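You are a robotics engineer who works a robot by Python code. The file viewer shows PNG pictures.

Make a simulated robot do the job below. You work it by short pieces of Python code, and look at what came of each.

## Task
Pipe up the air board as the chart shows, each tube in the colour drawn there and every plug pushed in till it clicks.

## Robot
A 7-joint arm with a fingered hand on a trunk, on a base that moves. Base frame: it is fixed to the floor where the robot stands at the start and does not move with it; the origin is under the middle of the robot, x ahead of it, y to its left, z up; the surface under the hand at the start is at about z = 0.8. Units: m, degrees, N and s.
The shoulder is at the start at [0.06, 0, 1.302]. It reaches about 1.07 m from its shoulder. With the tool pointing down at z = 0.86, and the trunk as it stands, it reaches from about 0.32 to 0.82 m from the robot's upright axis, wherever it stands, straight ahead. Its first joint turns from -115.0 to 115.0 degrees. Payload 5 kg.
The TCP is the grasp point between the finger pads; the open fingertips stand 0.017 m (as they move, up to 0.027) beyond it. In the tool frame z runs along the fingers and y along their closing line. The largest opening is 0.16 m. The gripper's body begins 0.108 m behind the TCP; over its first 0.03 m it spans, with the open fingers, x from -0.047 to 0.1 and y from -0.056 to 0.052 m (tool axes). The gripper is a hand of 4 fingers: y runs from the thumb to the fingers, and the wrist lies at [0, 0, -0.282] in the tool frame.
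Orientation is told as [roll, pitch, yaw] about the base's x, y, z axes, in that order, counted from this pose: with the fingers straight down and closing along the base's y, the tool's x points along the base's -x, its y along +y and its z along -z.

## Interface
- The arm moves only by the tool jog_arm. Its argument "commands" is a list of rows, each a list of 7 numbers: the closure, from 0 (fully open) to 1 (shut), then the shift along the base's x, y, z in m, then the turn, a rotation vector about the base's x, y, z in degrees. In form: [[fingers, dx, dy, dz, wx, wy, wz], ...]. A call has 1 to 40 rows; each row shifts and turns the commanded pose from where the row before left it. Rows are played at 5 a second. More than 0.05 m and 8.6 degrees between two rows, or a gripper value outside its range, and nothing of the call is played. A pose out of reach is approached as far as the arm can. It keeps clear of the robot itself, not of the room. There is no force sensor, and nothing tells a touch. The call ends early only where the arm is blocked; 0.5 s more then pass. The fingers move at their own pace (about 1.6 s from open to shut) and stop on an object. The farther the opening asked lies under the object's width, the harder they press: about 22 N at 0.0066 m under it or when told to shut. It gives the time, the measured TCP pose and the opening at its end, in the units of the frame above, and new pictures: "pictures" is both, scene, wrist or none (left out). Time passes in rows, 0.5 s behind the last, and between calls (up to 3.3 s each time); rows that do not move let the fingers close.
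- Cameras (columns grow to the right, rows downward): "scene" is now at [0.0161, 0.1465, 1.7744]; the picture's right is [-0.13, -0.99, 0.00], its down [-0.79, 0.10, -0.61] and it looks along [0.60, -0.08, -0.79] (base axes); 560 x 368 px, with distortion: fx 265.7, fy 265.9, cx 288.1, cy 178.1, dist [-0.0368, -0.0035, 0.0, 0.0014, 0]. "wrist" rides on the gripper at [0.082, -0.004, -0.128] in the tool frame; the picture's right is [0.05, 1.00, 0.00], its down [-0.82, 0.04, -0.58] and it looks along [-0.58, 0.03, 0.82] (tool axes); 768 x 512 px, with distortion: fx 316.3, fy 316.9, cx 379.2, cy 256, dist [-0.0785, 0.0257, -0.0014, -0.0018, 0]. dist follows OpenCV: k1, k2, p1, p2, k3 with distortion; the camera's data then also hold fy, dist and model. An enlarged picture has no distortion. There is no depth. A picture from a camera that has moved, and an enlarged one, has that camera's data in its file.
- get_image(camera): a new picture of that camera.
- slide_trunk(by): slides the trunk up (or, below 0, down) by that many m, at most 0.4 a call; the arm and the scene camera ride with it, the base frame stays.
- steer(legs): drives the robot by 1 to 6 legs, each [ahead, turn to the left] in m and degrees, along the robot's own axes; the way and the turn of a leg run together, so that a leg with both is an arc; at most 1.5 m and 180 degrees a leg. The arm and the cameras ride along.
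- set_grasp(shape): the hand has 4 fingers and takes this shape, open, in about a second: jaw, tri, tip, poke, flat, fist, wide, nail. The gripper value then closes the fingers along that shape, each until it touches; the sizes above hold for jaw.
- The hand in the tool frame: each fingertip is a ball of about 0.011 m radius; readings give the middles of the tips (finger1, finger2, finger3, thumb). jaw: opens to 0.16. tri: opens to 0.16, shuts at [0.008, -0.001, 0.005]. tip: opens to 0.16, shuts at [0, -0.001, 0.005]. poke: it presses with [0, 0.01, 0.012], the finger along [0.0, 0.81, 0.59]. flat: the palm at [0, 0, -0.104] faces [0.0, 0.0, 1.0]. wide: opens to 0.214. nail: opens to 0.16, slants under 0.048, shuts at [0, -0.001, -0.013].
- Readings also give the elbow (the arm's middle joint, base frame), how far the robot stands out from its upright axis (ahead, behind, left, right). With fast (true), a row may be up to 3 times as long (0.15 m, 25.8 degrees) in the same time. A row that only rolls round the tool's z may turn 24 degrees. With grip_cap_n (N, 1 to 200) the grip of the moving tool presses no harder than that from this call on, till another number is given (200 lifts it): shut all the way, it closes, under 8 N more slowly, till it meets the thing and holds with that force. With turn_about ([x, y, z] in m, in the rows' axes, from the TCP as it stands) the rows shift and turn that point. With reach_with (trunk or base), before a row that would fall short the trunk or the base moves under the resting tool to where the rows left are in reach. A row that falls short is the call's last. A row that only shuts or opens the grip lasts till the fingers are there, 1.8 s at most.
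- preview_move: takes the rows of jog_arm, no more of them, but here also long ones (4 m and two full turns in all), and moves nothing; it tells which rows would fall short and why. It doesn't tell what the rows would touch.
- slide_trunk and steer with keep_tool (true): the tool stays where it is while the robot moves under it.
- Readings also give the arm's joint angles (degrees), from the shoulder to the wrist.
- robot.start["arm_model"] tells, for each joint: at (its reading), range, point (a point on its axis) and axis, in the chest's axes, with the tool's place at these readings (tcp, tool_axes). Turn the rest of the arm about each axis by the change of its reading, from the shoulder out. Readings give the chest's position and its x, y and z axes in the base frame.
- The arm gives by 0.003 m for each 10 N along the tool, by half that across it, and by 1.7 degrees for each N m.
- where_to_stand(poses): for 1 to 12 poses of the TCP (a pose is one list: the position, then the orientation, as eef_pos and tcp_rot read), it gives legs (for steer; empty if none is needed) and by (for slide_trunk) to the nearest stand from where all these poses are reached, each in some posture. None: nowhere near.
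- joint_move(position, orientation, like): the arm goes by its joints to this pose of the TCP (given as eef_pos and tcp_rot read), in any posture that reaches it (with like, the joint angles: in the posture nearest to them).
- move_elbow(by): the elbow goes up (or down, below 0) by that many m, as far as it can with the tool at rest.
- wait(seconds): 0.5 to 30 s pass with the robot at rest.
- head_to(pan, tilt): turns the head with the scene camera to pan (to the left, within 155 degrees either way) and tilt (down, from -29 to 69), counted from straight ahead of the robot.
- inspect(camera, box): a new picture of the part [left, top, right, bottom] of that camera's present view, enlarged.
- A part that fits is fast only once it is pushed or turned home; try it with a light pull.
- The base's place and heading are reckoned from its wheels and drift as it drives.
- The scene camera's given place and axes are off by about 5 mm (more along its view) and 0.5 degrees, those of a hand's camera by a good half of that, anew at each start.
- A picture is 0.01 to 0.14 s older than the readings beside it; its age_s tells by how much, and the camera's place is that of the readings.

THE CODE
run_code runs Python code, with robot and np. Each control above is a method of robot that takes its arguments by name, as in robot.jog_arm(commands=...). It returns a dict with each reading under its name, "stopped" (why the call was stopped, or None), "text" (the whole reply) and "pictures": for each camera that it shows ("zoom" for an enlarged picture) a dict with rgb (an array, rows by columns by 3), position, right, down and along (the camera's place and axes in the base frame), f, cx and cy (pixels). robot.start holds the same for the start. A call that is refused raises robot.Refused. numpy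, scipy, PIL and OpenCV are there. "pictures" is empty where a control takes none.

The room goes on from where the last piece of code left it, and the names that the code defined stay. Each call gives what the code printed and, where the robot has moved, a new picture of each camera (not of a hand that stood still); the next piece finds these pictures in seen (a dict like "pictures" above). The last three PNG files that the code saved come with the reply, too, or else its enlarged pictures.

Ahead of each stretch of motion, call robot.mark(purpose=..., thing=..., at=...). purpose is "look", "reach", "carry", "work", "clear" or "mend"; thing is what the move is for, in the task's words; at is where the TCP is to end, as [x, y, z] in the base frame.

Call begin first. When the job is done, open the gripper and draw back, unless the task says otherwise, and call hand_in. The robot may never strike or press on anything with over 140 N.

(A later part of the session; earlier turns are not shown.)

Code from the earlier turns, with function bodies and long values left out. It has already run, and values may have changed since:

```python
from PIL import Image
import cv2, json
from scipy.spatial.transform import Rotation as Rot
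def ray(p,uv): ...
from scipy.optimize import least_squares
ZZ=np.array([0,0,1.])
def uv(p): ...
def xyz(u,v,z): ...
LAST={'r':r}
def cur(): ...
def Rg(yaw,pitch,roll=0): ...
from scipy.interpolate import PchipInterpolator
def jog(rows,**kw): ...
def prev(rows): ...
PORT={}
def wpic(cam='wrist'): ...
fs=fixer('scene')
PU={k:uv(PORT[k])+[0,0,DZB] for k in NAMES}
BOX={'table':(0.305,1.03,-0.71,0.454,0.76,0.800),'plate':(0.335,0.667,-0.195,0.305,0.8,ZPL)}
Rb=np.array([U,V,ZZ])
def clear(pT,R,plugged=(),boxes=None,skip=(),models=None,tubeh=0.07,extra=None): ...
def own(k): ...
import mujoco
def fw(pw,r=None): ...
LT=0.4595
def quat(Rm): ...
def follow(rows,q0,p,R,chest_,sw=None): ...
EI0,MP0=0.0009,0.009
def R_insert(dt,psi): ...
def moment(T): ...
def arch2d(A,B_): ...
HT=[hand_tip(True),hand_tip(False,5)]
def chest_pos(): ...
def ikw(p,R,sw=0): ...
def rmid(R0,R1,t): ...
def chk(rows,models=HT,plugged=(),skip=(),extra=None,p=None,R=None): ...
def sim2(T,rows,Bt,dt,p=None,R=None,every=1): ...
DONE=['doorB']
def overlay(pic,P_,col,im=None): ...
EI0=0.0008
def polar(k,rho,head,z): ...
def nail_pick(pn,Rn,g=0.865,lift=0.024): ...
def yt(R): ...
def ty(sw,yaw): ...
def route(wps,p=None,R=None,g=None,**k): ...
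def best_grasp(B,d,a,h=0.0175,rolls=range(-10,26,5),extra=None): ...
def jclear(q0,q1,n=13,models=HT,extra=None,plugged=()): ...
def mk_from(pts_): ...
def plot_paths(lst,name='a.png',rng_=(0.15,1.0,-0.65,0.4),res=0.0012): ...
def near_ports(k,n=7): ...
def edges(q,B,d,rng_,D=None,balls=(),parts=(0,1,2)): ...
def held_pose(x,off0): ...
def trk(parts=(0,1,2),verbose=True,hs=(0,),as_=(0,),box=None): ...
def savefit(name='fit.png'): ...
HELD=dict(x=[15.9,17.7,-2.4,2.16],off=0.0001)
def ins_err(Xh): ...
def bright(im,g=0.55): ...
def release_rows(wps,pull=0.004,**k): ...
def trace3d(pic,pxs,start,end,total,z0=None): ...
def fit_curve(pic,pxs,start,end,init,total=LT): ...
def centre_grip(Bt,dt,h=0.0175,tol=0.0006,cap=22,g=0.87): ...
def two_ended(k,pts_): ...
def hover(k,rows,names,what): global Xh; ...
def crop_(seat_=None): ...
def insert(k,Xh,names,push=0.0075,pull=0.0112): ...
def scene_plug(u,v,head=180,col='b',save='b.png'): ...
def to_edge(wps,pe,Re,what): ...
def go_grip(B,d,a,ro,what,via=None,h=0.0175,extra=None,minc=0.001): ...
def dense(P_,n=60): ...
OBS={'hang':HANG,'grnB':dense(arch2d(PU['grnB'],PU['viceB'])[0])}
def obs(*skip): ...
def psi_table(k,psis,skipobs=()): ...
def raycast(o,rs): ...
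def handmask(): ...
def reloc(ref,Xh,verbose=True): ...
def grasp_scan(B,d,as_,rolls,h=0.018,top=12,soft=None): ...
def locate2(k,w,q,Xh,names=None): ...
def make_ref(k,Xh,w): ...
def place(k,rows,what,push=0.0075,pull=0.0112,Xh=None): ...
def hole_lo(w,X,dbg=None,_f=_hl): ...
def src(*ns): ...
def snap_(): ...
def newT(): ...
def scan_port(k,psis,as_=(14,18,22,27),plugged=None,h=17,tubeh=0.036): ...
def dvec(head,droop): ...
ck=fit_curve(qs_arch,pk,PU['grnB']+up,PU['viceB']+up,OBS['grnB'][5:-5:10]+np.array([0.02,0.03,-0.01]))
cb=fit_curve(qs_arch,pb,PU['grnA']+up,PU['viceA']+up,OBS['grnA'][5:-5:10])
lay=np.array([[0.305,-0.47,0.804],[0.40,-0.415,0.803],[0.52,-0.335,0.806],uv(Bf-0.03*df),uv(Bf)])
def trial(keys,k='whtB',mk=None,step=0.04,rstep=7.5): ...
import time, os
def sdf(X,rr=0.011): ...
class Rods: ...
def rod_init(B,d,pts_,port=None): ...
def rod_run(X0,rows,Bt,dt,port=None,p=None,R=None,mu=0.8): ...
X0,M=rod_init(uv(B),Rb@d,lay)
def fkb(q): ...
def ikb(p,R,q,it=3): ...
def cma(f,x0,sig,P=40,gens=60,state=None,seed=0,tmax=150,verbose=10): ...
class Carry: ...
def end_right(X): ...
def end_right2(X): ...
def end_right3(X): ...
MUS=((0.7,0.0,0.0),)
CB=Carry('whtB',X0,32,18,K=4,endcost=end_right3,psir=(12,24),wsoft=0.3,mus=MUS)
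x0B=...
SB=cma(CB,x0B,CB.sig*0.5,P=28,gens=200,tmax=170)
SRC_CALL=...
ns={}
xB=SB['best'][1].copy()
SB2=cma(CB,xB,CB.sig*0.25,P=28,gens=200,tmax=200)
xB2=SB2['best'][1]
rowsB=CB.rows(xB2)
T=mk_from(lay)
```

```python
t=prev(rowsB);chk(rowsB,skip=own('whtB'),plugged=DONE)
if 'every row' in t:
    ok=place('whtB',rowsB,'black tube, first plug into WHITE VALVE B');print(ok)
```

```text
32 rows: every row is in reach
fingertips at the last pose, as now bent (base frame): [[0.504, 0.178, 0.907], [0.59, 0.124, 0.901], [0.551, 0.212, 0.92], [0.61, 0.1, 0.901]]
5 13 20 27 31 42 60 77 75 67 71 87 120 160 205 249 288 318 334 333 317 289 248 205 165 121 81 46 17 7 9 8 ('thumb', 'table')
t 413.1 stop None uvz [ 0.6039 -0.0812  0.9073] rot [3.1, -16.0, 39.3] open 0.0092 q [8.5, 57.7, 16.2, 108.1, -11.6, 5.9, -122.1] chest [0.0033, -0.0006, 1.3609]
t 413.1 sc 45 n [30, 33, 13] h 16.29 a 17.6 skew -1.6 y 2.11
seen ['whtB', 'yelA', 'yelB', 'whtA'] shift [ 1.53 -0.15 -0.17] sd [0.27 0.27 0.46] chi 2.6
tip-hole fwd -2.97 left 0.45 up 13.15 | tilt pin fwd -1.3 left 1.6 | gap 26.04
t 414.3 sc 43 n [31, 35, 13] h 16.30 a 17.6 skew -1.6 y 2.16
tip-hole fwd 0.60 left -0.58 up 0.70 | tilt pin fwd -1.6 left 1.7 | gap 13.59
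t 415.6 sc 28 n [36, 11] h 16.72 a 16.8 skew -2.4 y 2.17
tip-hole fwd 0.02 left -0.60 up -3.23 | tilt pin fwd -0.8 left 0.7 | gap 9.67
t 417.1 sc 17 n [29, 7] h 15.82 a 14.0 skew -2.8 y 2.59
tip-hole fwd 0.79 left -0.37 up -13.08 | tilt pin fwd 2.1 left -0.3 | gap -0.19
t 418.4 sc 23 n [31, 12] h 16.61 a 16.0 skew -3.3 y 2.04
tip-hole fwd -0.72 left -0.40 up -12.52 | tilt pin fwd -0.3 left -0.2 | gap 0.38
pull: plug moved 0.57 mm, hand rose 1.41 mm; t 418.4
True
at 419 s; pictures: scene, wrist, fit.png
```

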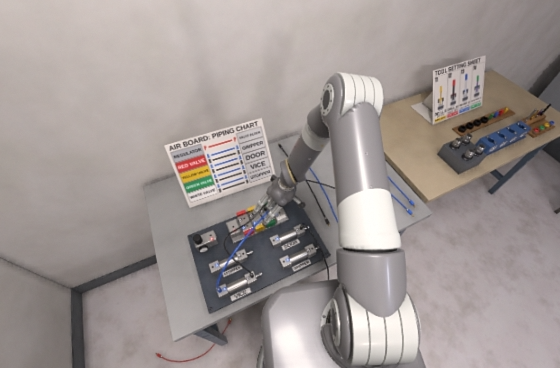

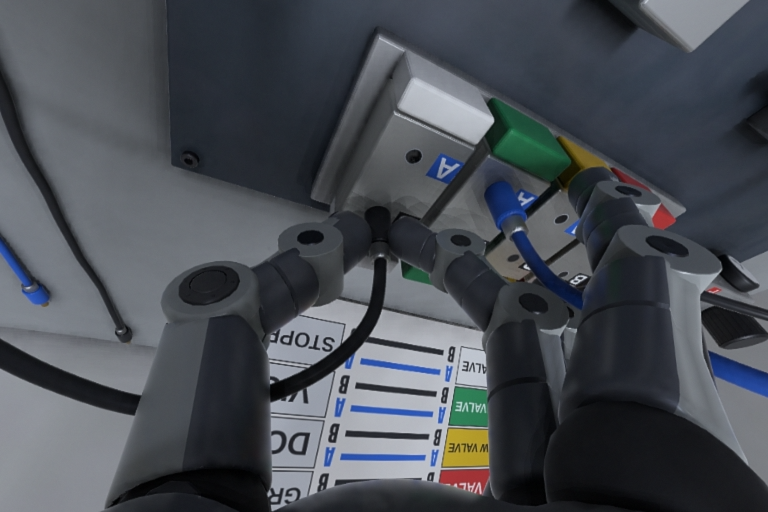

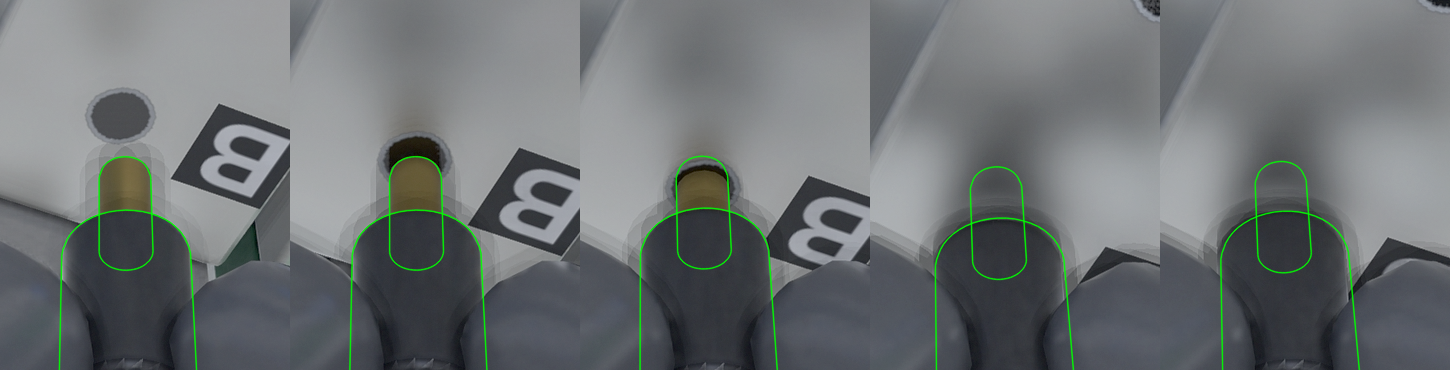

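```python
LAST['sh']=LAST['Xh']-PORT['whtB'];print(LAST['sh'],mujoco.__version__)
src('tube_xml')
for k in ('thumb','f2','f1','f3'): print(k,HT[0][k][[0,3,4,7,8,11]].round(4).tolist())
print(HT[1]['thumb'][[0,3,7,11]].round(4).tolist(),HT[1]['f2'][[0,3,7,11]].round(4).tolist(),HT[1]['f1'][[0,3,7,11]].round(4).tolist())
ws=fs(wpic('scene'));qs=fs(robot.inspect(camera='scene',box=[215,130,395,248])['pictures']['zoom']);Image.fromarray(cv2.resize(bright(qs['rgb'],0.9),None,fx=1.7,fy=1.7,interpolation=cv2.INTER_CUBIC)).save('a.png')
try:
    m=mujoco.MjModel.from_xml_string('<mujoco><worldbody><geom size="1"/></worldbody></mujoco>');r_=mujoco.Renderer(m,100,100);print('renderer ok')
except Exception as e: print('no renderer',str(e)[:100])
```

```text
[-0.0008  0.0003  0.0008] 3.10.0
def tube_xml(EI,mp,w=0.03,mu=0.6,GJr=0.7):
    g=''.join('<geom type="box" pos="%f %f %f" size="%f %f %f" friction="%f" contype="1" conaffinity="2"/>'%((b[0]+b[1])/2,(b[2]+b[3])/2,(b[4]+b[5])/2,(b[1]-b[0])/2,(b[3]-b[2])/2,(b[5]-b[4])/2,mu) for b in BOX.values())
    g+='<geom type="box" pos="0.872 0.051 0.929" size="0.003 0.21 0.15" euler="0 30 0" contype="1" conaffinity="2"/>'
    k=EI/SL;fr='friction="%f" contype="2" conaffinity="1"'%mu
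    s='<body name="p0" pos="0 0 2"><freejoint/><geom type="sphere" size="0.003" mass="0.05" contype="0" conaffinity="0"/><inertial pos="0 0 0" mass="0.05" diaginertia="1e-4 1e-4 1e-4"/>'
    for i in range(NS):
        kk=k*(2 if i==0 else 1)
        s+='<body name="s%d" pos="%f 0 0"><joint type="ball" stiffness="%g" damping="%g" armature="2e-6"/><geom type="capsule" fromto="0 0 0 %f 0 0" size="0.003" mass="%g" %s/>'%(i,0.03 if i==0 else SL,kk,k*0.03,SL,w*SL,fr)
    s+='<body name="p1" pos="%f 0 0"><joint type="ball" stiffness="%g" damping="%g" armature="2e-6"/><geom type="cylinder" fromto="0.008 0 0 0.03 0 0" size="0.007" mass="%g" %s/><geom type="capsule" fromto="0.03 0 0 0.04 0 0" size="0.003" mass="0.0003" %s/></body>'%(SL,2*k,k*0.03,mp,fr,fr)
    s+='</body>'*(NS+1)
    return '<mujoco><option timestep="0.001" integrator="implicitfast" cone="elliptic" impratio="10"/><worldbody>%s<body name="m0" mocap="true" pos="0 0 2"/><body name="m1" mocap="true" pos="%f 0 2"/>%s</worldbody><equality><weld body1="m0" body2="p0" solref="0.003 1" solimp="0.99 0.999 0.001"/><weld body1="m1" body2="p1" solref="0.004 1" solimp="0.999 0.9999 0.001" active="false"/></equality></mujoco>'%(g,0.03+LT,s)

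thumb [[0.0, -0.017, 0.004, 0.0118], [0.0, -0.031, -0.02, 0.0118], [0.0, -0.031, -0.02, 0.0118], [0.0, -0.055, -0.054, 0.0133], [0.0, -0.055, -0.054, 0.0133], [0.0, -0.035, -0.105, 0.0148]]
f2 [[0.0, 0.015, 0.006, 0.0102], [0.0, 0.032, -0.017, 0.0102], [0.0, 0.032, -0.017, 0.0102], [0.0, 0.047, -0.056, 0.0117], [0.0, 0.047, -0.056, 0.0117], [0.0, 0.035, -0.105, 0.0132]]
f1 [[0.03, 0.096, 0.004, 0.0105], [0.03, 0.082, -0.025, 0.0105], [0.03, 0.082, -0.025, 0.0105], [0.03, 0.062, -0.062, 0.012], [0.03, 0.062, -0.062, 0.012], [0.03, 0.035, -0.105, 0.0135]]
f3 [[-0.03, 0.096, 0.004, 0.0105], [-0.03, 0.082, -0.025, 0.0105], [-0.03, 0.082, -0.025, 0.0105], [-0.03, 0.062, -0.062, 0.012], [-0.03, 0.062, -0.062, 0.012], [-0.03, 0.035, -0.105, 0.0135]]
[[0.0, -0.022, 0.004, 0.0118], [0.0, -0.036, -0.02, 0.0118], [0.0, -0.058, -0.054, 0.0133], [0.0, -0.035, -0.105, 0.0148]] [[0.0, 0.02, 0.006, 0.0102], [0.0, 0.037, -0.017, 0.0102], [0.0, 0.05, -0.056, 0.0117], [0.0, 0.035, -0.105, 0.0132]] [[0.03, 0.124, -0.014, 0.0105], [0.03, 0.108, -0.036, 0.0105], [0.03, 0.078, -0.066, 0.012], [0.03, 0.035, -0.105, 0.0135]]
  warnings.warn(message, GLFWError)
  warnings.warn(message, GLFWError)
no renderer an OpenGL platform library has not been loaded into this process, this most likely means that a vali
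at 419 s; pictures: a.png
```

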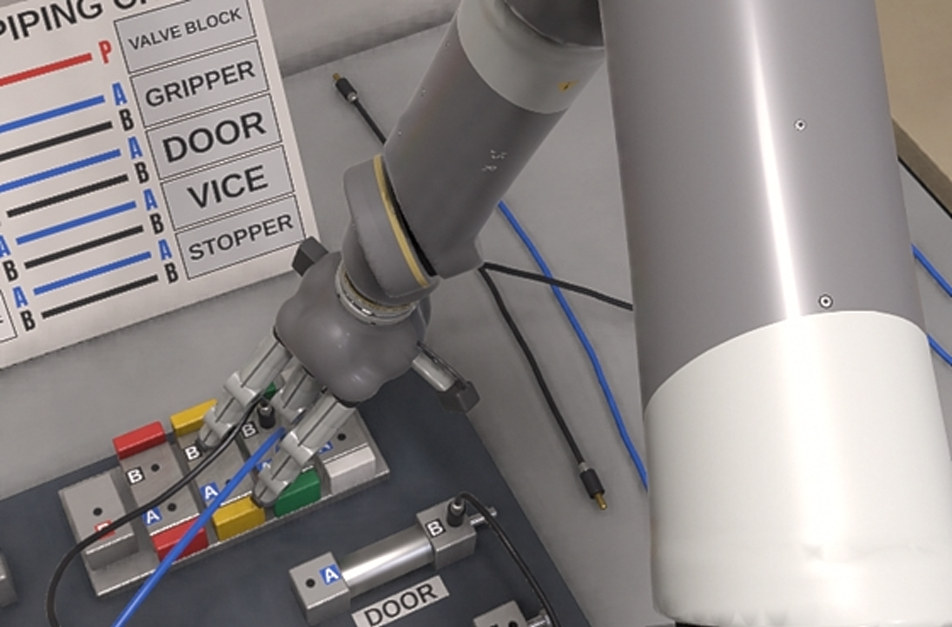

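```python
NQ=18;LQ=LT/NQ
def hand_caps(H):
    o=[]
    for f in('thumb','f2','f1','f3'):
        for i,j in((0,3),(4,7),(8,11)): o.append((H[f][i,:3],H[f][j,:3],H[f][j,3]+0.001*(i>0)))
    P_=H['palm']
    for i,j in((0,1),(2,3),(0,2),(1,3),(4,6),(7,8)): o.append((P_[i,:3],P_[j,:3],P_[i,3]))
    o+=[(np.array([0.03,-0.004,-0.15]),np.array([0.085,-0.004,-0.14]),0.009),(np.array([0.09,-0.004,-0.146]),np.array([0.09,-0.004,-0.128]),0.016),(np.array([-0.03,0,-0.17]),np.array([-0.052,0,-0.17]),0.018)]
    return o
def resample(P_,n):
    I=dense(P_,300);s_=np.r_[0,np.cumsum(np.linalg.norm(np.diff(I,axis=0),axis=1))];return np.array([np.interp(np.linspace(0,s_[-1],n+1),s_,I[:,j]) for j in range(3)]).T
class Scene:
    """tubes: {name:(port A, port B | 'held' | None, points from collar to collar)}; all in uvz"""
    def __init__(s,tubes,p,R,Bt=None,dt=None,mu=0.5,H=None,settle=0.6):
        s.names=list(tubes);s.tubes=tubes;s.Bt,s.dt=Bt,dt;s.caps=hand_caps(HT[0] if H is None else H);F=lambda v:' '.join('%.6f'%x for x in v);k=EI0/LQ;eq='';w=''
        for b in BOX.values(): w+='<geom type="box" pos="%s" size="%s" contype="1" conaffinity="0" friction="0.7"/>'%(F([(b[0]+b[1])/2,(b[2]+b[3])/2,(b[4]+b[5])/2]),F([(b[1]-b[0])/2,(b[3]-b[2])/2,(b[5]-b[4])/2]))
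        w+='<geom type="box" pos="0.872 0.051 0.929" size="0.003 0.21 0.15" euler="0 30 0" contype="1" conaffinity="0"/>'
        w+='<body name="m" mocap="true" pos="%s" quat="%s"/><body name="hand" pos="%s" quat="%s" gravcomp="1"><freejoint/><inertial pos="0 0 0" mass="1" diaginertia="0.01 0.01 0.01"/>'%(F(p),F(quat(R)),F(p),F(quat(R)))
        for a,b,r_ in s.caps: w+='<geom type="capsule" fromto="%s %s" size="%f" contype="1" conaffinity="0"/>'%(F(a),F(b),r_)
        if Bt is not None: w+='<site name="h0" pos="%s"/><site name="h1" pos="%s"/>'%(F(Bt-0.03*dt),F(Bt))
        w+='</body>'
        for nm,(A,Bn,P_) in tubes.items():
            w+='<geom type="cylinder" fromto="%s %s" size="0.007" contype="1" conaffinity="0"/>'%(F(PU[A]),F(PU[A]+[0,0,0.022]))
            for i in range(NQ):
                kk=k*(2 if i==0 else 1);w+='<body name="%s%d" pos="%s"><joint name="%sj%d" type="ball" stiffness="%g" damping="%g" armature="4e-6"/><geom type="capsule" fromto="0 0 0 0 0 %f" size="0.003" mass="%g"/>'%(nm,i,F(PU[A]+[0,0,0.03] if i==0 else [0,0,LQ]),nm,i,kk,k*0.04,LQ,0.03*LQ)
            w+='<body name="%s%d" pos="0 0 %f"><joint type="ball" stiffness="%g" damping="%g" armature="4e-6"/><geom type="capsule" fromto="0 0 0.013 0 0 0.026" size="0.007" mass="%g" %s/><site name="%ss0"/><site name="%ss1" pos="0 0 0.03"/>'%(nm,NQ,LQ,2*k,k*0.04,MP0,'contype="0" conaffinity="0"' if Bn else '',nm,nm)+'</body>'*(NQ+1)
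            if Bn and Bn!='held': w+='<site name="%sw0" pos="%s"/><site name="%sw1" pos="%s"/><geom type="cylinder" fromto="%s %s" size="0.007" contype="1" conaffinity="0"/>'%(nm,F(PU[Bn]+[0,0,0.03]),nm,F(PU[Bn]),F(PU[Bn]),F(PU[Bn]+[0,0,0.022]))
            if Bn:
                for j in(0,1): eq+='<connect site1="%ss%d" site2="%s" solref="0.005 1" solimp="0.999 0.9999 0.001"/>'%(nm,j,'h%d'%j if Bn=='held' else '%sw%d'%(nm,j))
        s.m=mujoco.MjModel.from_xml_string('<mujoco><option timestep="0.002" integrator="implicitfast" viscosity="0.03" jacobian="sparse" iterations="20"/><default><geom contype="1" conaffinity="1" friction="%f" solref="0.005 1" solimp="0.99 0.999 0.001"/></default><worldbody>%s</worldbody><equality><weld body1="m" body2="hand" solref="0.02 1"/>%s</equality></mujoco>'%(mu,w,eq));s.d=mujoco.MjData(s.m)
        for nm,(A,Bn,P_) in tubes.items():
            Q=resample(P_,NQ) if len(P_)!=NQ+1 else P_;de=Q[-1]-Q[-2] if not Bn else (R@dt if Bn=='held' else -ZZ);Q=np.vstack([Q,Q[-1]+de]);Fr=np.eye(3);a0=s.m.joint(nm+'j0').qposadr[0]
            for i in range(NQ+1):
                t_=Fr.T@(Q[i+1]-Q[i]);t_/=np.linalg.norm(t_);ax=np.cross(ZZ,t_);rr=Rot.from_rotvec(ax/(np.linalg.norm(ax)+1e-12)*np.arctan2(np.linalg.norm(ax),t_[2]));s.d.qpos[a0+4*i:a0+4*i+4]=np.roll(rr.as_quat(),1);Fr=Fr@rr.as_matrix()
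        mujoco.mj_forward(s.m,s.d);s.rest(settle)
    def rest(s,T): mujoco.mj_step(s.m,s.d,int(T/0.002))
    def pts(s,nm): i=s.m.body(nm+'0').id;return s.d.xpos[i:i+NQ+1].copy()
    def plug(s,nm): B=s.d.site(nm+'s1').xpos.copy();return B,(B-s.d.site(nm+'s0').xpos)/0.03
    def state(s): return {nm:(A,Bn,s.pts(nm)) for nm,(A,Bn,P_) in s.tubes.items()}
    def go(s,p,R,T=0.2):
        p0=s.d.mocap_pos[0].copy();r0=Rot.from_quat(np.roll(s.d.mocap_quat[0],-1));rv=(Rot.from_matrix(R)*r0.inv()).as_rotvec();n=max(1,int(T/0.01));qs_=np.roll((Rot.from_rotvec(np.outer(np.arange(1,n+1)/n,rv))*r0).as_quat(),1,axis=1)
        for j in range(n): s.d.mocap_pos[0]=p0+(p-p0)*(j+1)/n;s.d.mocap_quat[0]=qs_[j];mujoco.mj_step(s.m,s.d,5)
    def read(s):
        R=s.d.body('hand').xmat.reshape(3,3);h=o=0;hb=s.m.body('hand').id;f=np.zeros(6);ft=0
        for nm,(A,Bn,P_) in s.tubes.items():
            if Bn=='held':
                Q=s.pts(nm);t0=Q[-2]-Q[-1];t0/=np.linalg.norm(t0);d=R@s.dt;cr=np.cross(-d,t0);M=cr/max(np.linalg.norm(cr),1e-9)*np.arccos(np.clip(-d@t0,-1,1))*2*EI0/LQ*1e3;h=M@R[:,1];o=M@np.cross(-d,R[:,1])
        for i,c in enumerate(s.d.contact):
            if hb in(s.m.geom_bodyid[c.geom1],s.m.geom_bodyid[c.geom2]) and 0 not in(s.m.geom_bodyid[c.geom1],s.m.geom_bodyid[c.geom2]): mujoco.mj_contactForce(s.m,s.d,i,f);ft+=f[0]
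        return h,o,ft
    def run(s,poses,rest=0.8,quiet=False):
        o=[]
        for p,R in poses: s.go(p,R);o.append(s.read())
        s.rest(rest);o.append(s.read());o=np.array(o)
        if not quiet: I=lambda a:' '.join('%d'%round(v) for v in a);print(' hinge',I(o[:,0]));print(' other',I(o[:,1]));print(' force dN',I(o[:,2]*10))
        return o
    def draw(s,views=((0,90),(0,15),(-90,15)),c=(0.48,0.05,0.93),res=0.0011,W=380,Hh=380):
        p=s.d.body('hand').xpos;R=s.d.body('hand').xmat.reshape(3,3);out=[]
        for az,el in views:
            az,el=np.radians([az,el]);fw_=np.array([np.cos(az)*np.cos(el),np.sin(az)*np.cos(el),-np.sin(el)]);rt=np.array([np.sin(az),-np.cos(az),0]);dn=np.cross(fw_,rt);im=np.full((Hh,W,3),255,np.uint8);px=lambda X:tuple(int(v) for v in np.round([(X-c)@rt/res+W/2,(X-c)@dn/res+Hh/2]));it=[]
            for k,b in BOX.items():
                C=[np.array([b[i],b[j],b[5]]) for i,j in((0,2),(1,2),(1,3),(0,3))];cv2.polylines(im,[np.array([px(x) for x in C],np.int32)],True,(170,170,170),1)
            for k in PU: cv2.circle(im,px(PU[k]),2,(0,0,0),-1)
            for a,b,r_ in s.caps[:18]+s.caps[18:]:
                for t in(0,1/3,2/3):
                    A_,B_=p+R@(a+(b-a)*t),p+R@(a+(b-a)*(t+1/3));it.append(((A_+B_)@fw_/2,A_,B_,r_,None))
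            for nm,(A,Bn,P_) in s.tubes.items():
                Q=np.vstack([PU[A],s.pts(nm),s.plug(nm)[0]]);col=(230,0,0) if Bn=='held' else {'A':(0,70,255),'B':(0,0,0)}.get(nm[-1],(255,120,0))
                it+=[((Q[i]+Q[i+1])@fw_/2,Q[i],Q[i+1],0.003 if 0<i<len(Q)-2 else 0.006,col) for i in range(len(Q)-1)]
            for z,A_,B_,r_,col in sorted(it,key=lambda x:-x[0]):
                if col is None: ov=im.copy();cv2.line(ov,px(A_),px(B_),(150,200,150),int(2*r_/res));im=cv2.addWeighted(im,0.7,ov,0.3,0)
                else: cv2.line(im,px(A_),px(B_),(255,255,255),int(2*r_/res)+2);cv2.line(im,px(A_),px(B_),col,max(1,int(2*r_/res)-1))
            out.append(im)
        return np.hstack(out)
def rows2poses(rows,p=None,R=None):
    if p is None: p,R=cur()
    o=[]
    for row in rows: p=p+np.array(row[1:4]);R=Rot.from_rotvec(row[4:7],degrees=True).as_matrix()@R;o.append((uv(p),Rb@R))
    return o
bump=np.sin(np.linspace(0,np.pi,len(ck)))[:,None]**2*ZZ
TB={'grnB':('grnB','viceB',ck-0.008*bump),'grnA':('grnA','viceA',cb+0.006*bump)}
hd=np.array([np.cos(np.radians(160)),np.sin(np.radians(160)),0]);P_=PU['whtB']
wh=np.array([P_+[0,0,0.03],P_+0.02*hd+[0,0,0.08],P_+0.08*hd+[0,0,0.11],P_+0.16*hd+[0,0,0.075],P_+0.24*hd+[0,0,0.01],P_+0.325*hd+[0,0,-0.055],P_+0.355*hd+[0,0,-0.095]])
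t0=time.time();S=Scene(dict(TB,whtB=('whtB',None,wh)),np.array([0.3,-0.4,1.2]),Rb@Rg(18,0),settle=2.5);print(time.time()-t0,S.plug('whtB'))
Image.fromarray(S.draw()).save('a.png');print(S.pts('grnB')[::3].round(3),S.pts('grnA')[::3].round(3))
```

```text
2.456178903579712 (array([0.2559, 0.0253, 0.7129]), array([-0.4152,  0.1224, -0.9015]))
[[ 0.607 -0.029  0.891]
 [ 0.601 -0.012  0.965]
 [ 0.571  0.035  1.016]
 [ 0.518  0.086  1.029]
 [ 0.454  0.12   1.004]
 [ 0.399  0.128  0.953]
 [ 0.377  0.124  0.881]] [[ 0.569 -0.028  0.891]
 [ 0.549 -0.005  0.959]
 [ 0.508  0.044  0.999]
 [ 0.462  0.104  1.012]
 [ 0.422  0.167  0.995]
 [ 0.392  0.221  0.95 ]
 [ 0.379  0.246  0.881]]
at 419 s; pictures: a.png
```

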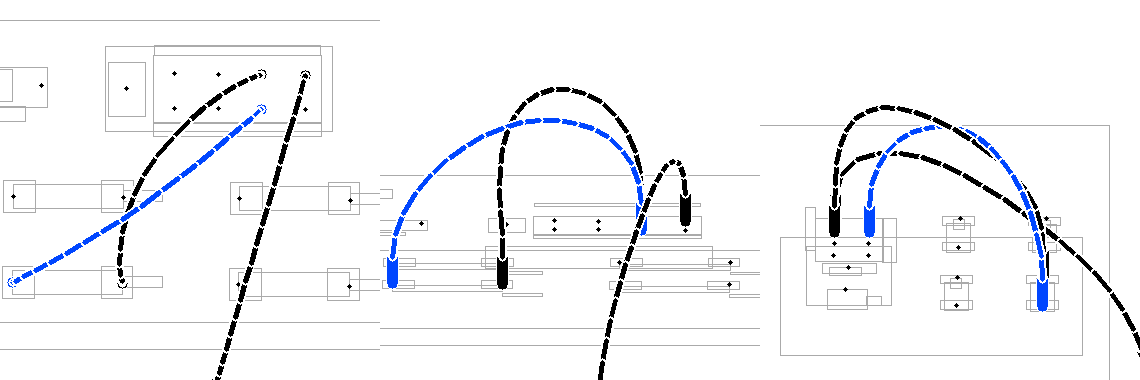

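```python
TB={k:v for k,v in S.state().items() if k!='whtB'}
def insU(k,a,psi,above=0,shift=(0,0),tilt=(0,0)):
    Bt_,dt_=held_pose([16.8,a,-2,2],0.0003);R_=Rot.from_rotvec(np.r_[tilt,0],degrees=True).as_matrix()@Rb@R_insert(dt_,psi);return PU[k]+np.r_[shift,above]-R_@Bt_,R_,Bt_,dt_
def try_in(k,src_port,a,psi,path,TB,bulge=(0,0),name=None,c=(0.48,0.05,0.93),quiet=False):
    """path: [(du,dv,dz,dpsi)] from the first pose down to the seat"""
    K=np.array(list(path)+[(0,0,0.023,0),(0,0,0,0)],float);n=int(np.linalg.norm(np.diff(K[:,:3],axis=0),axis=1).sum()/0.022)+2;s_=np.r_[0,np.cumsum(np.linalg.norm(np.diff(K[:,:3],axis=0),axis=1))];Z=PchipInterpolator(s_/s_[-1],K)(np.linspace(0,1,n))
    ps=[insU(k,a,psi+z[3],z[2],z[:2]) for z in Z];p0,R0,Bt_,dt_=ps[0];A=PU[src_port];E=p0+R0@Bt_
    W_=arch2d(A,E)[0];W_=W_+np.outer(np.sin(np.linspace(0,np.pi,len(W_)))**2,np.r_[bulge,0])
    S=Scene(dict(TB,**{'h'+src_port:(src_port,'held',W_)}),p0,R0,Bt_,dt_,settle=0.5);print(k,'a',a,'psi',psi,'rigid',['%.0f'%(clear(p_,Rb.T@R_,DONE,skip=own(k),models=HT[:1],tubeh=0.036)[0]*1e3) for p_,R_,_,_ in ps])
    S.run([x[:2] for x in ps[1:]],rest=1.0);im=S.draw(c=c);cv2.putText(im,'a %d psi %d'%(a,psi),(5,15),0,0.5,(0,0,0));return S,im
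ims=[]
for a,psi,path in [(22,15,[(-0.06,-0.15,0.06,0),(-0.02,-0.06,0.04,0)]),(35,35,[(-0.08,-0.14,0.06,20),(-0.03,-0.05,0.04,10)]),(28,88,[(-0.03,-0.15,0.06,0),(0,-0.05,0.04,0)])]:
    S1,im=try_in('stopB','whtB',a,psi,path,TB,bulge=(-0.03,-0.03));ims.append(im)
Image.fromarray(np.vstack(ims)).save('a.png')
```

```text
stopB a 22 psi 15 rigid ['63', '44', '26', '13', '12', '24', '37', '39', '31', '17']
 hinge 0 0 0 0 0 0 0 1 0 0
 other -1 -1 -1 -1 -1 -1 -2 -2 -1 -1
 force dN 0 0 0 8 7 6 2 28 7 5
stopB a 35 psi 35 rigid ['66', '63', '54', '41', '29', '9', '8', '18', '20', '-1']
 hinge 0 0 0 0 0 0 -1 -1 -1 -1
 other -2 -2 -1 -1 -1 -2 -2 -2 -1 -1
 force dN 0 0 0 0 2 0 8 17 23 38
stopB a 28 psi 88 rigid ['62', '54', '51', '47', '45', '36', '24', '20', '9', '6']
 hinge 0 0 0 1 1 1 2 2 1 0
 other 1 1 0 0 0 -1 -1 -1 -2 -2
 force dN 0 0 0 0 0 3 0 7 0 8
at 419 s; pictures: a.png
```

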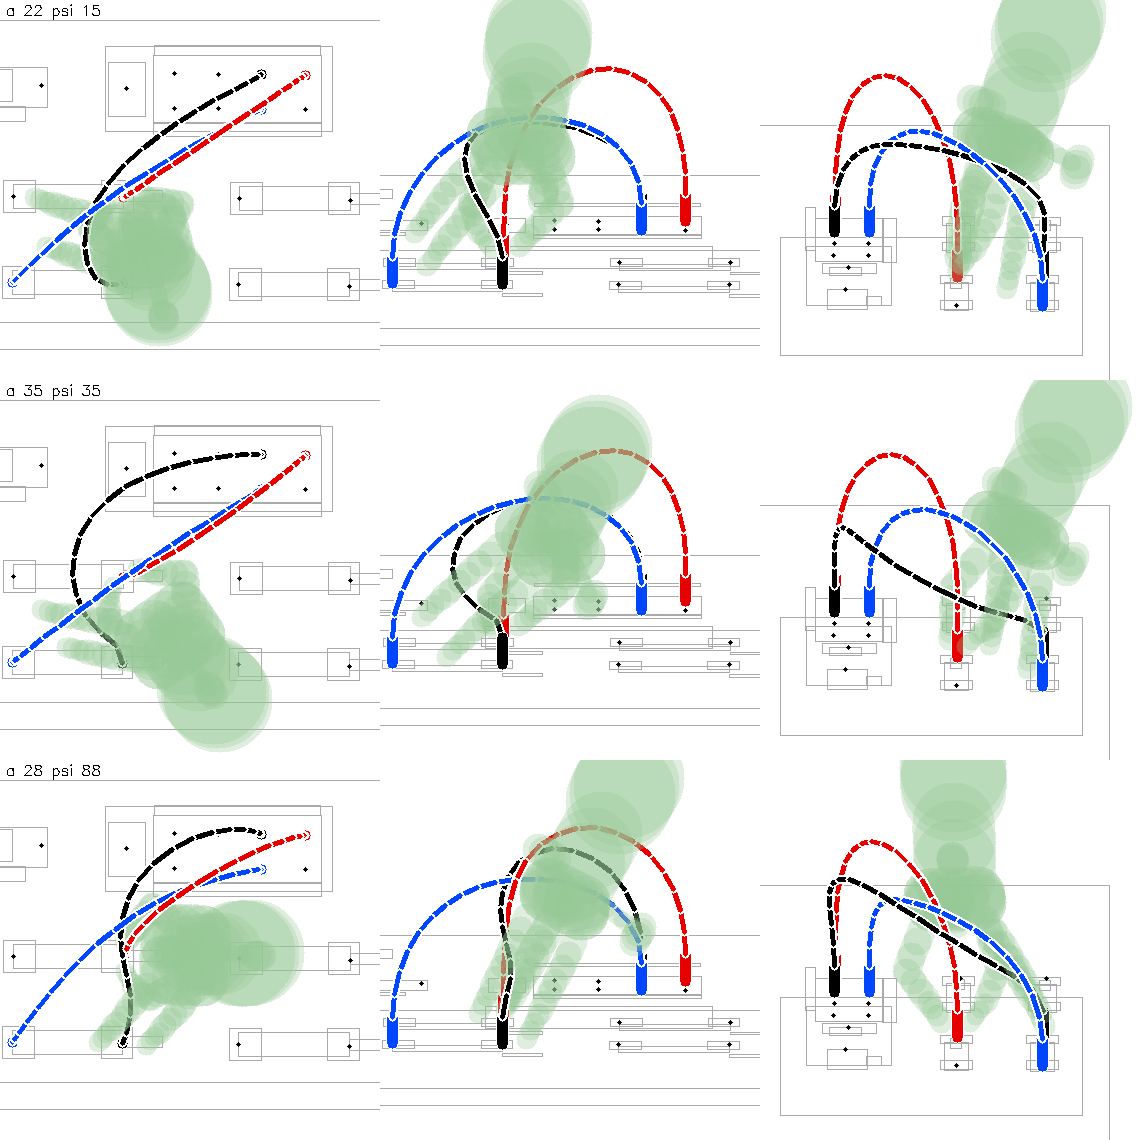

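```python
p,R=cur()
psIn=rows2poses(rowsB,CB.p,CB.R)[-8:]+[(uv(p),Rb@R)]
S=Scene(TB,*psIn[0],settle=0.2);S.run(psIn[1:],rest=0.5);im0=S.draw(c=(0.52,-0.03,0.95))
wt=T.pts();wt=np.vstack([PU['whtB']+[0,0,0.03],wt[1:]-np.outer(np.linspace(1,0,len(wt)-1)**2,[0,0,0.023])])
S=Scene(dict(S.state(),whtB=('whtB',None,wt)),uv(p),Rb@R,H=HT[1],settle=0.5)
wps=[(xyz(0.565,-0.105,0.96),rmid(R,Rg(55,0),0.3),0.75),(xyz(0.53,-0.20,1.0),Rg(55,0),0.6)]
rows,pc=release_rows(wps,step=0.03);prev(rows);chk(rows,plugged=DONE,skip=own('whtB'),p=pc,R=R)
print(follow(rows,LAST['r']['joint angles'],pc,R,chest_pos()).round(0)[::2])
S.run(rows2poses(rows,pc,R));Image.fromarray(np.vstack([im0,S.draw(c=(0.52,-0.13,0.95))])).save('a.png')
```

```text
hinge 0 0 0 0 0 0 0 0 0
 other 0 0 0 0 0 0 0 0 0
 force dN 0 0 0 0 5 11 0 2 1
9 rows: every row is in reach
fingertips at the last pose, as now bent (base frame): [[0.473, 0.005, 0.99], [0.557, -0.016, 0.99], [0.507, 0.055, 0.992], [0.582, -0.033, 0.992]]
-2 4 16 25 37 54 61 63 68 ('f2', 'plug whtB')
[[   7.   60.   15.  107.  -12.    5. -121.    1.]
 [  10.   55.   16.  112.  -13.    6. -122.    1.]
 [  10.   47.   15.  114.  -18.   17. -127.    1.]
 [  12.   44.   14.  113.  -23.   27. -135.    1.]
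 [  14.   44.   13.  111.  -27.   32. -141.    1.]]
 hinge 0 0 0 0 0 0 0 0 0 0
 other 0 0 0 0 0 0 0 0 0 0
 force dN 1 0 0 0 0 0 0 0 0 0
at 419 s; pictures: scene, wrist, a.png
```

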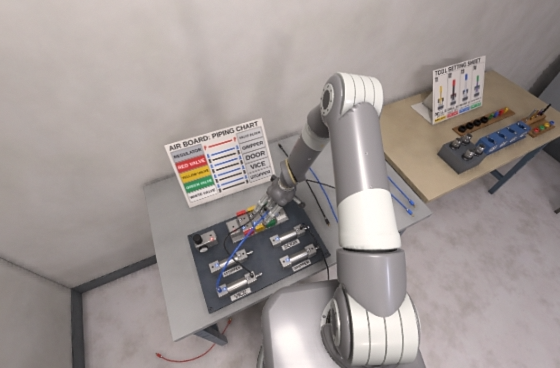

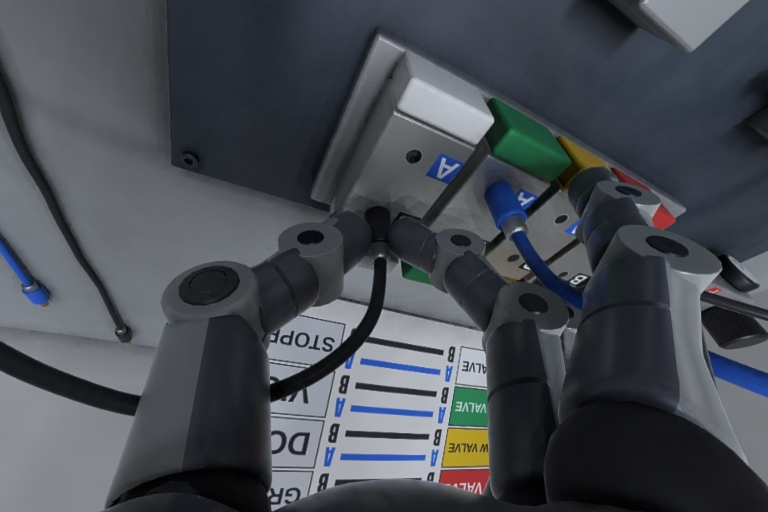

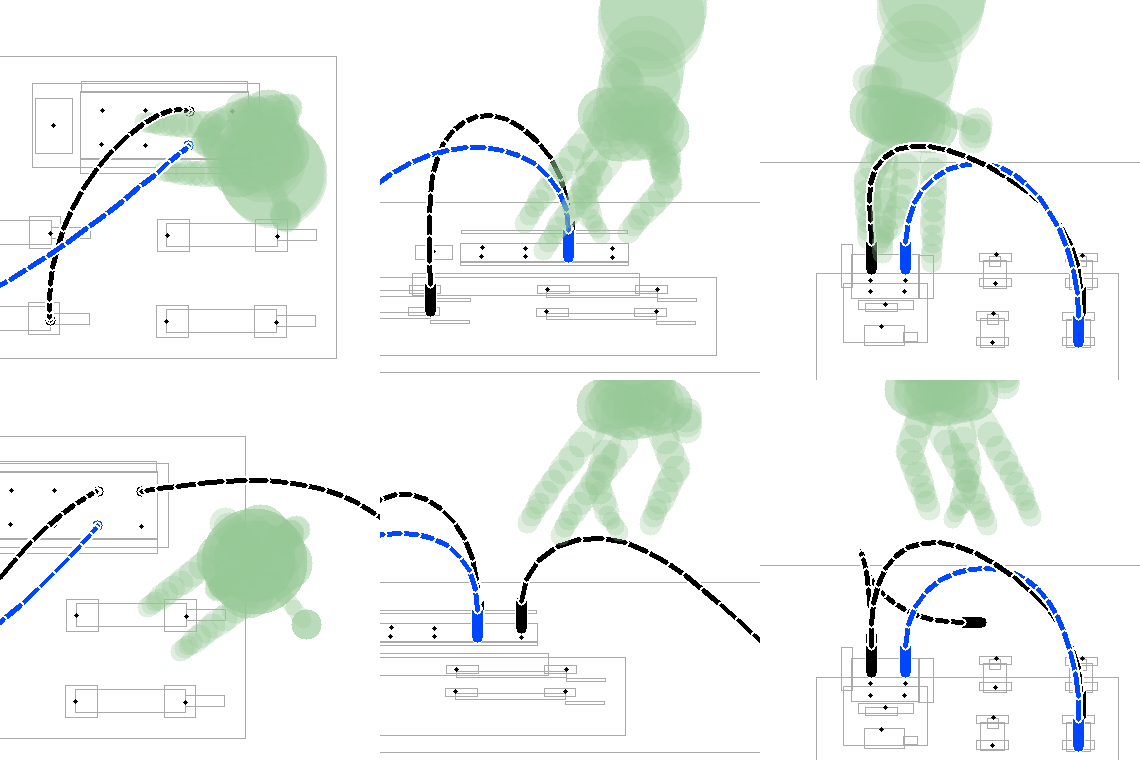

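```python
robot.mark(purpose='clear',thing='let go of the black plug in WHITE VALVE B, toward the tube\'s free end',at=list(map(float,wps[-1][0])))
r=jog(rows,grip_cap_n=12)
w=fw(wpic());Image.fromarray(bright(w['rgb'],0.75)).save('b.png')
ws=fs(wpic('scene'));qs=fs(robot.inspect(camera='scene',box=[230,130,430,262])['pictures']['zoom']);Image.fromarray(cv2.resize(bright(qs['rgb'],0.9),None,fx=1.7,fy=1.7,interpolation=cv2.INTER_CUBIC)).save('a.png')
```

```text
t 422.3 stop None uvz [ 0.5343 -0.1987  0.9951] rot [0.0, -0.1, 55.2] open 0.0625 q [11.2, 44.5, 10.0, 109.7, -23.5, 31.2, -143.3] chest [0.0032, 0.0009, 1.3606]
at 422 s; pictures: scene, wrist, b.png, a.png
```

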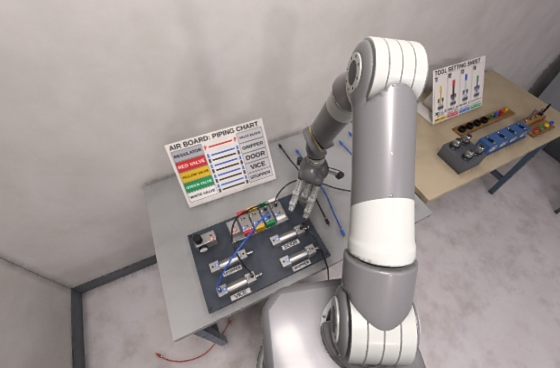

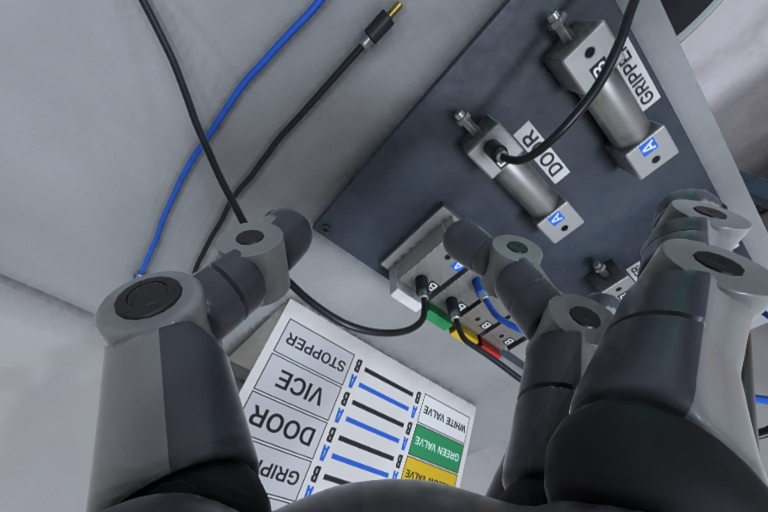

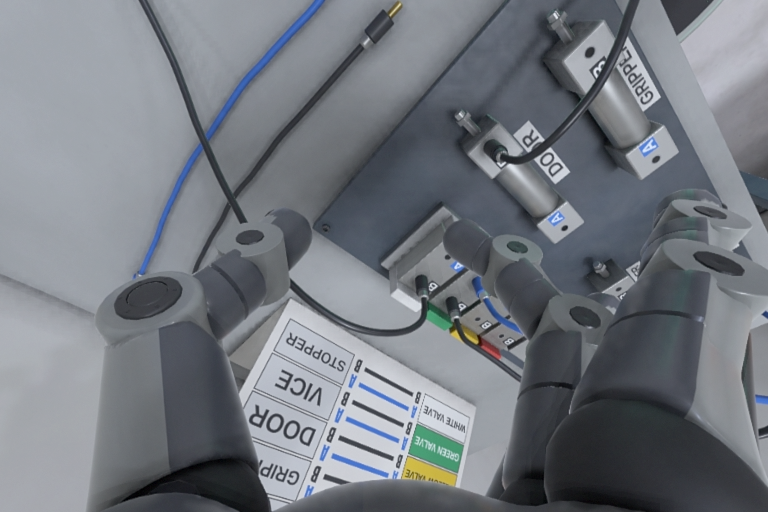

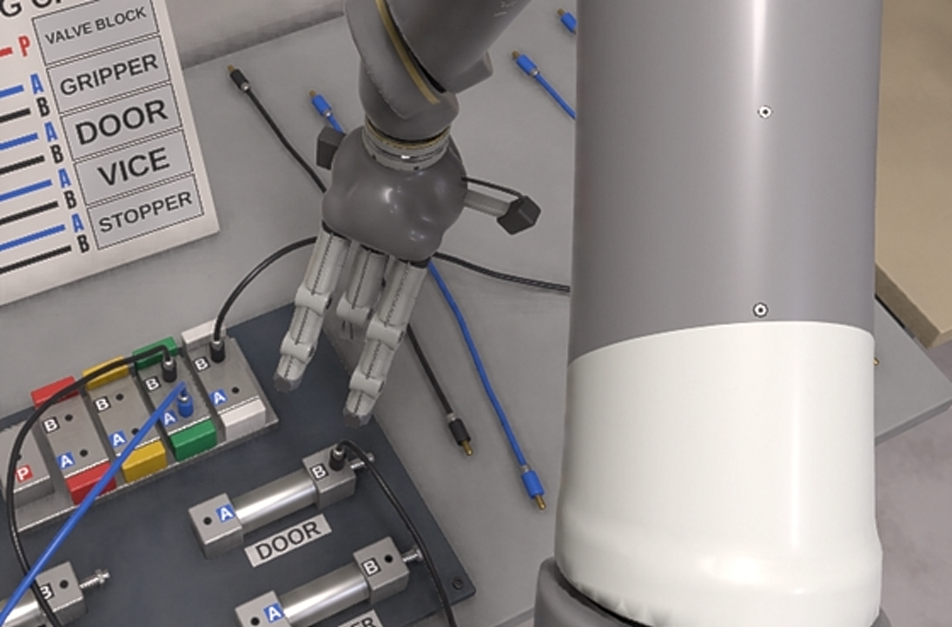

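```python
def fit_tube(views,A,Bn,init,n=NQ,zend=None):
    start=PU[A]+[0,0,0.03];end=None if Bn is None else PU[Bn]+[0,0,0.03];Q0=resample(init,n);rays=[]
    for pic,pxs in views:
        rs=np.array([Rb@ray(pic,np.array(c,float))[1] for c in pxs]);rays.append((Rb@pic['position'],rs/np.linalg.norm(rs,axis=1)[:,None]))
    def un(x): return np.vstack([start,x.reshape(-1,3)]+([] if end is None else [end]))
    def f(x):
        Q=un(x);seg=np.diff(Q,axis=0);L=np.linalg.norm(seg,axis=1);t_=np.vstack([[0,0,1],seg/L[:,None]]+([] if end is None else [[0,0,-1]]));k_=np.diff(t_,axis=0);k_[0]*=2
        out=[(L-LT/n)/0.0003,k_.ravel()/0.4,np.diff(k_,axis=0).ravel()/0.15,np.minimum(sdf(Q)[0]-0.002,0)/0.001]
        if zend is not None: out.append([(Q[-1,2]-zend)/0.003])
        for o,rs in rays:
            a=Q[:-1]-o;pa=a[None]-(rs@a.T)[...,None]*rs[:,None];ps_=seg[None]-(rs@seg.T)[...,None]*rs[:,None];t=np.clip(-(pa*ps_).sum(2)/((ps_*ps_).sum(2)+1e-12),0,1)
            out.append(np.linalg.norm(pa+t[...,None]*ps_,axis=2).min(1)/0.002)
        return np.concatenate(out)
    s=least_squares(f,(Q0[1:] if end is None else Q0[1:-1]).ravel(),x_scale=0.01,max_nfev=80);print('fit cost %.1f'%s.cost);return un(s.x)
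pw=[(424,308),(410,328),(385,333),(350,326),(320,308),(296,288),(240,215),(215,168),(195,122),(175,70),(150,12)]
pz=np.array([(219,325),(235,292),(265,262),(305,243),(440,256),(480,271),(520,283),(565,290)])/1.7
wq=fit_tube([(w,pw),(qs,pz)],'whtB',None,wt,zend=0.811);print(wq.round(3))
im=overlay(w,dense(wq),(0,255,0),im=bright(w['rgb'],0.75).copy());Image.fromarray(im).save('b.png')
```

```text
fit cost 5.8
[[ 0.607 -0.077  0.891]
 [ 0.609 -0.081  0.916]
 [ 0.616 -0.096  0.936]
 [ 0.622 -0.117  0.949]
 [ 0.628 -0.141  0.954]
 [ 0.631 -0.166  0.952]
 [ 0.632 -0.191  0.946]
 [ 0.631 -0.214  0.936]
 [ 0.629 -0.237  0.924]
 [ 0.626 -0.258  0.91 ]
 [ 0.621 -0.279  0.896]
 [ 0.616 -0.299  0.882]
 [ 0.609 -0.319  0.867]
 [ 0.601 -0.339  0.853]
 [ 0.591 -0.359  0.841]
 [ 0.58  -0.379  0.83 ]
 [ 0.569 -0.401  0.821]
 [ 0.559 -0.423  0.815]
 [ 0.548 -0.446  0.811]]
at 422 s; pictures: b.png
```

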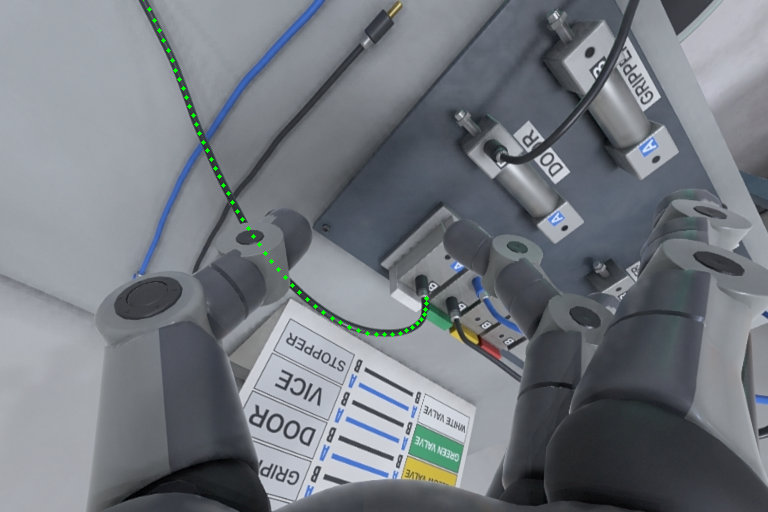

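```python
import copy
HR=copy.deepcopy(HT[0])
for f,sg in(('thumb',1),('f2',-1)): HR[f][:4,1]+=sg*np.linspace(0.006,0.004,4);HR[f][4:8,1]+=sg*np.linspace(0.004,0.002,4)
print(OBS['hang'][[0,5,10,20,30,40,50,59]].round(3))
hang=np.vstack([PU['doorB']+[0,0,0.03],OBS['hang'][OBS['hang'][:,2]>0.895][1:][:4],OBS['hang'][14::4]]) if False else OBS['hang']
hang=hang[np.argmax(hang[:,2]>PU['doorB'][2]+0.029):]
S=Scene(dict(TB,whtB=('whtB',None,wq),doorB=('doorB',None,hang)),np.array([0.3,-0.4,1.3]),Rb@Rg(18,0),settle=1.5);ST0=S.state();print(S.plug('doorB'),S.plug('whtB'))
pr=xyz(0.614,-0.30,0.853);Rr=Rg(18+50,0)
def sweep_wps(k,h0,psi0,hend,vend=0.035):
    o=[]
    for t,rho,z in((0.18,0.215,0.96),(0.45,0.205,1.035),(0.72,0.21,1.035),(0.93,0.24,0.98)):
        o.append((polar(k,rho,h0+(hend-h0)*t,z),Rg(18+psi0+(hend+180-psi0)*t,0),1))
    return o+[(xyz(0.315,vend,0.875),Rg(18+hend+180,0),1)]
sw_=sweep_wps('whtB',-90,50,-201)
rowsS=route(sw_,p=pr,R=Rr,g=1,step=0.04);chk(rowsS,plugged=DONE,extra=obs(),p=pr,R=Rr)
print(follow(rowsS,ikw(pr+[0.078,0,0],Rr,0)[0],pr,Rr,chest_pos()-[0.078,0,0]).round(0)[::3])
S=Scene(ST0,uv(pr),Rb@Rr,H=HR,settle=0.1);ps_=rows2poses(rowsS,pr,Rr);ims=[];n=len(ps_)
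for a,b in((0,n//3+2),(n//3+2,2*n//3),(2*n//3,n)): S.run(ps_[a:b],rest=0.002 if b<n else 0.6);ims.append(S.draw(c=(0.45,-0.08,0.9),res=0.0016));print(S.plug('whtB'))
Image.fromarray(np.vstack(ims)).save('a.png')
```

```text
[[ 0.47  -0.126  0.881]
 [ 0.45  -0.129  0.913]
 [ 0.412 -0.136  0.917]
 [ 0.349 -0.148  0.875]
 [ 0.307 -0.156  0.811]
 [ 0.281 -0.16   0.737]
 [ 0.263 -0.163  0.662]
 [ 0.249 -0.166  0.593]]
(array([ 0.267 , -0.1626,  0.5599]), array([-0.0752, -0.0135, -0.9971])) (array([ 0.5342, -0.4729,  0.806 ]), array([-0.4255, -0.871 , -0.2454]))
47 60 48 53 64 79 97 103 97 82 61 39 35 22 5 -7 -11 ('f3', 'tube')
[[   1.   78.  -13.   58.    5.   53.  172.    1.]
 [  -6.   61.  -23.   85.   19.   47.  172.    1.]
 [ -26.   51.  -43.  107.   37.   51.  172.    1.]
 [ -59.   68.  -71.  124.   60.   74.  172.    1.]
 [ -84.  122.  -88.  130.   63.  139.  172.    1.]
 [-112.  151.  -72.  132.   69.  164.  172.    0.]]
 hinge 0 0 0 0 0 0 0 0
 other 0 0 0 0 0 0 0 0
 force dN 0 0 2 3 4 11 21 4
(array([ 0.3679, -0.2842,  0.8538]), array([-0.2486, -0.1131, -0.962 ]))
 hinge 0 0 0 0 0
 other 0 0 0 0 0
 force dN 2 14 15 7 6
(array([ 0.2758, -0.0874,  0.8672]), array([-0.3658,  0.007 , -0.9307]))
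 hinge 0 0 0 0 0 0 0
 other 0 0 0 0 0 0 0
 force dN 11 9 26 2 0 2 7
(array([0.2404, 0.0668, 0.7667]), array([-0.4274,  0.1823, -0.8855]))
at 422 s; pictures: a.png
```

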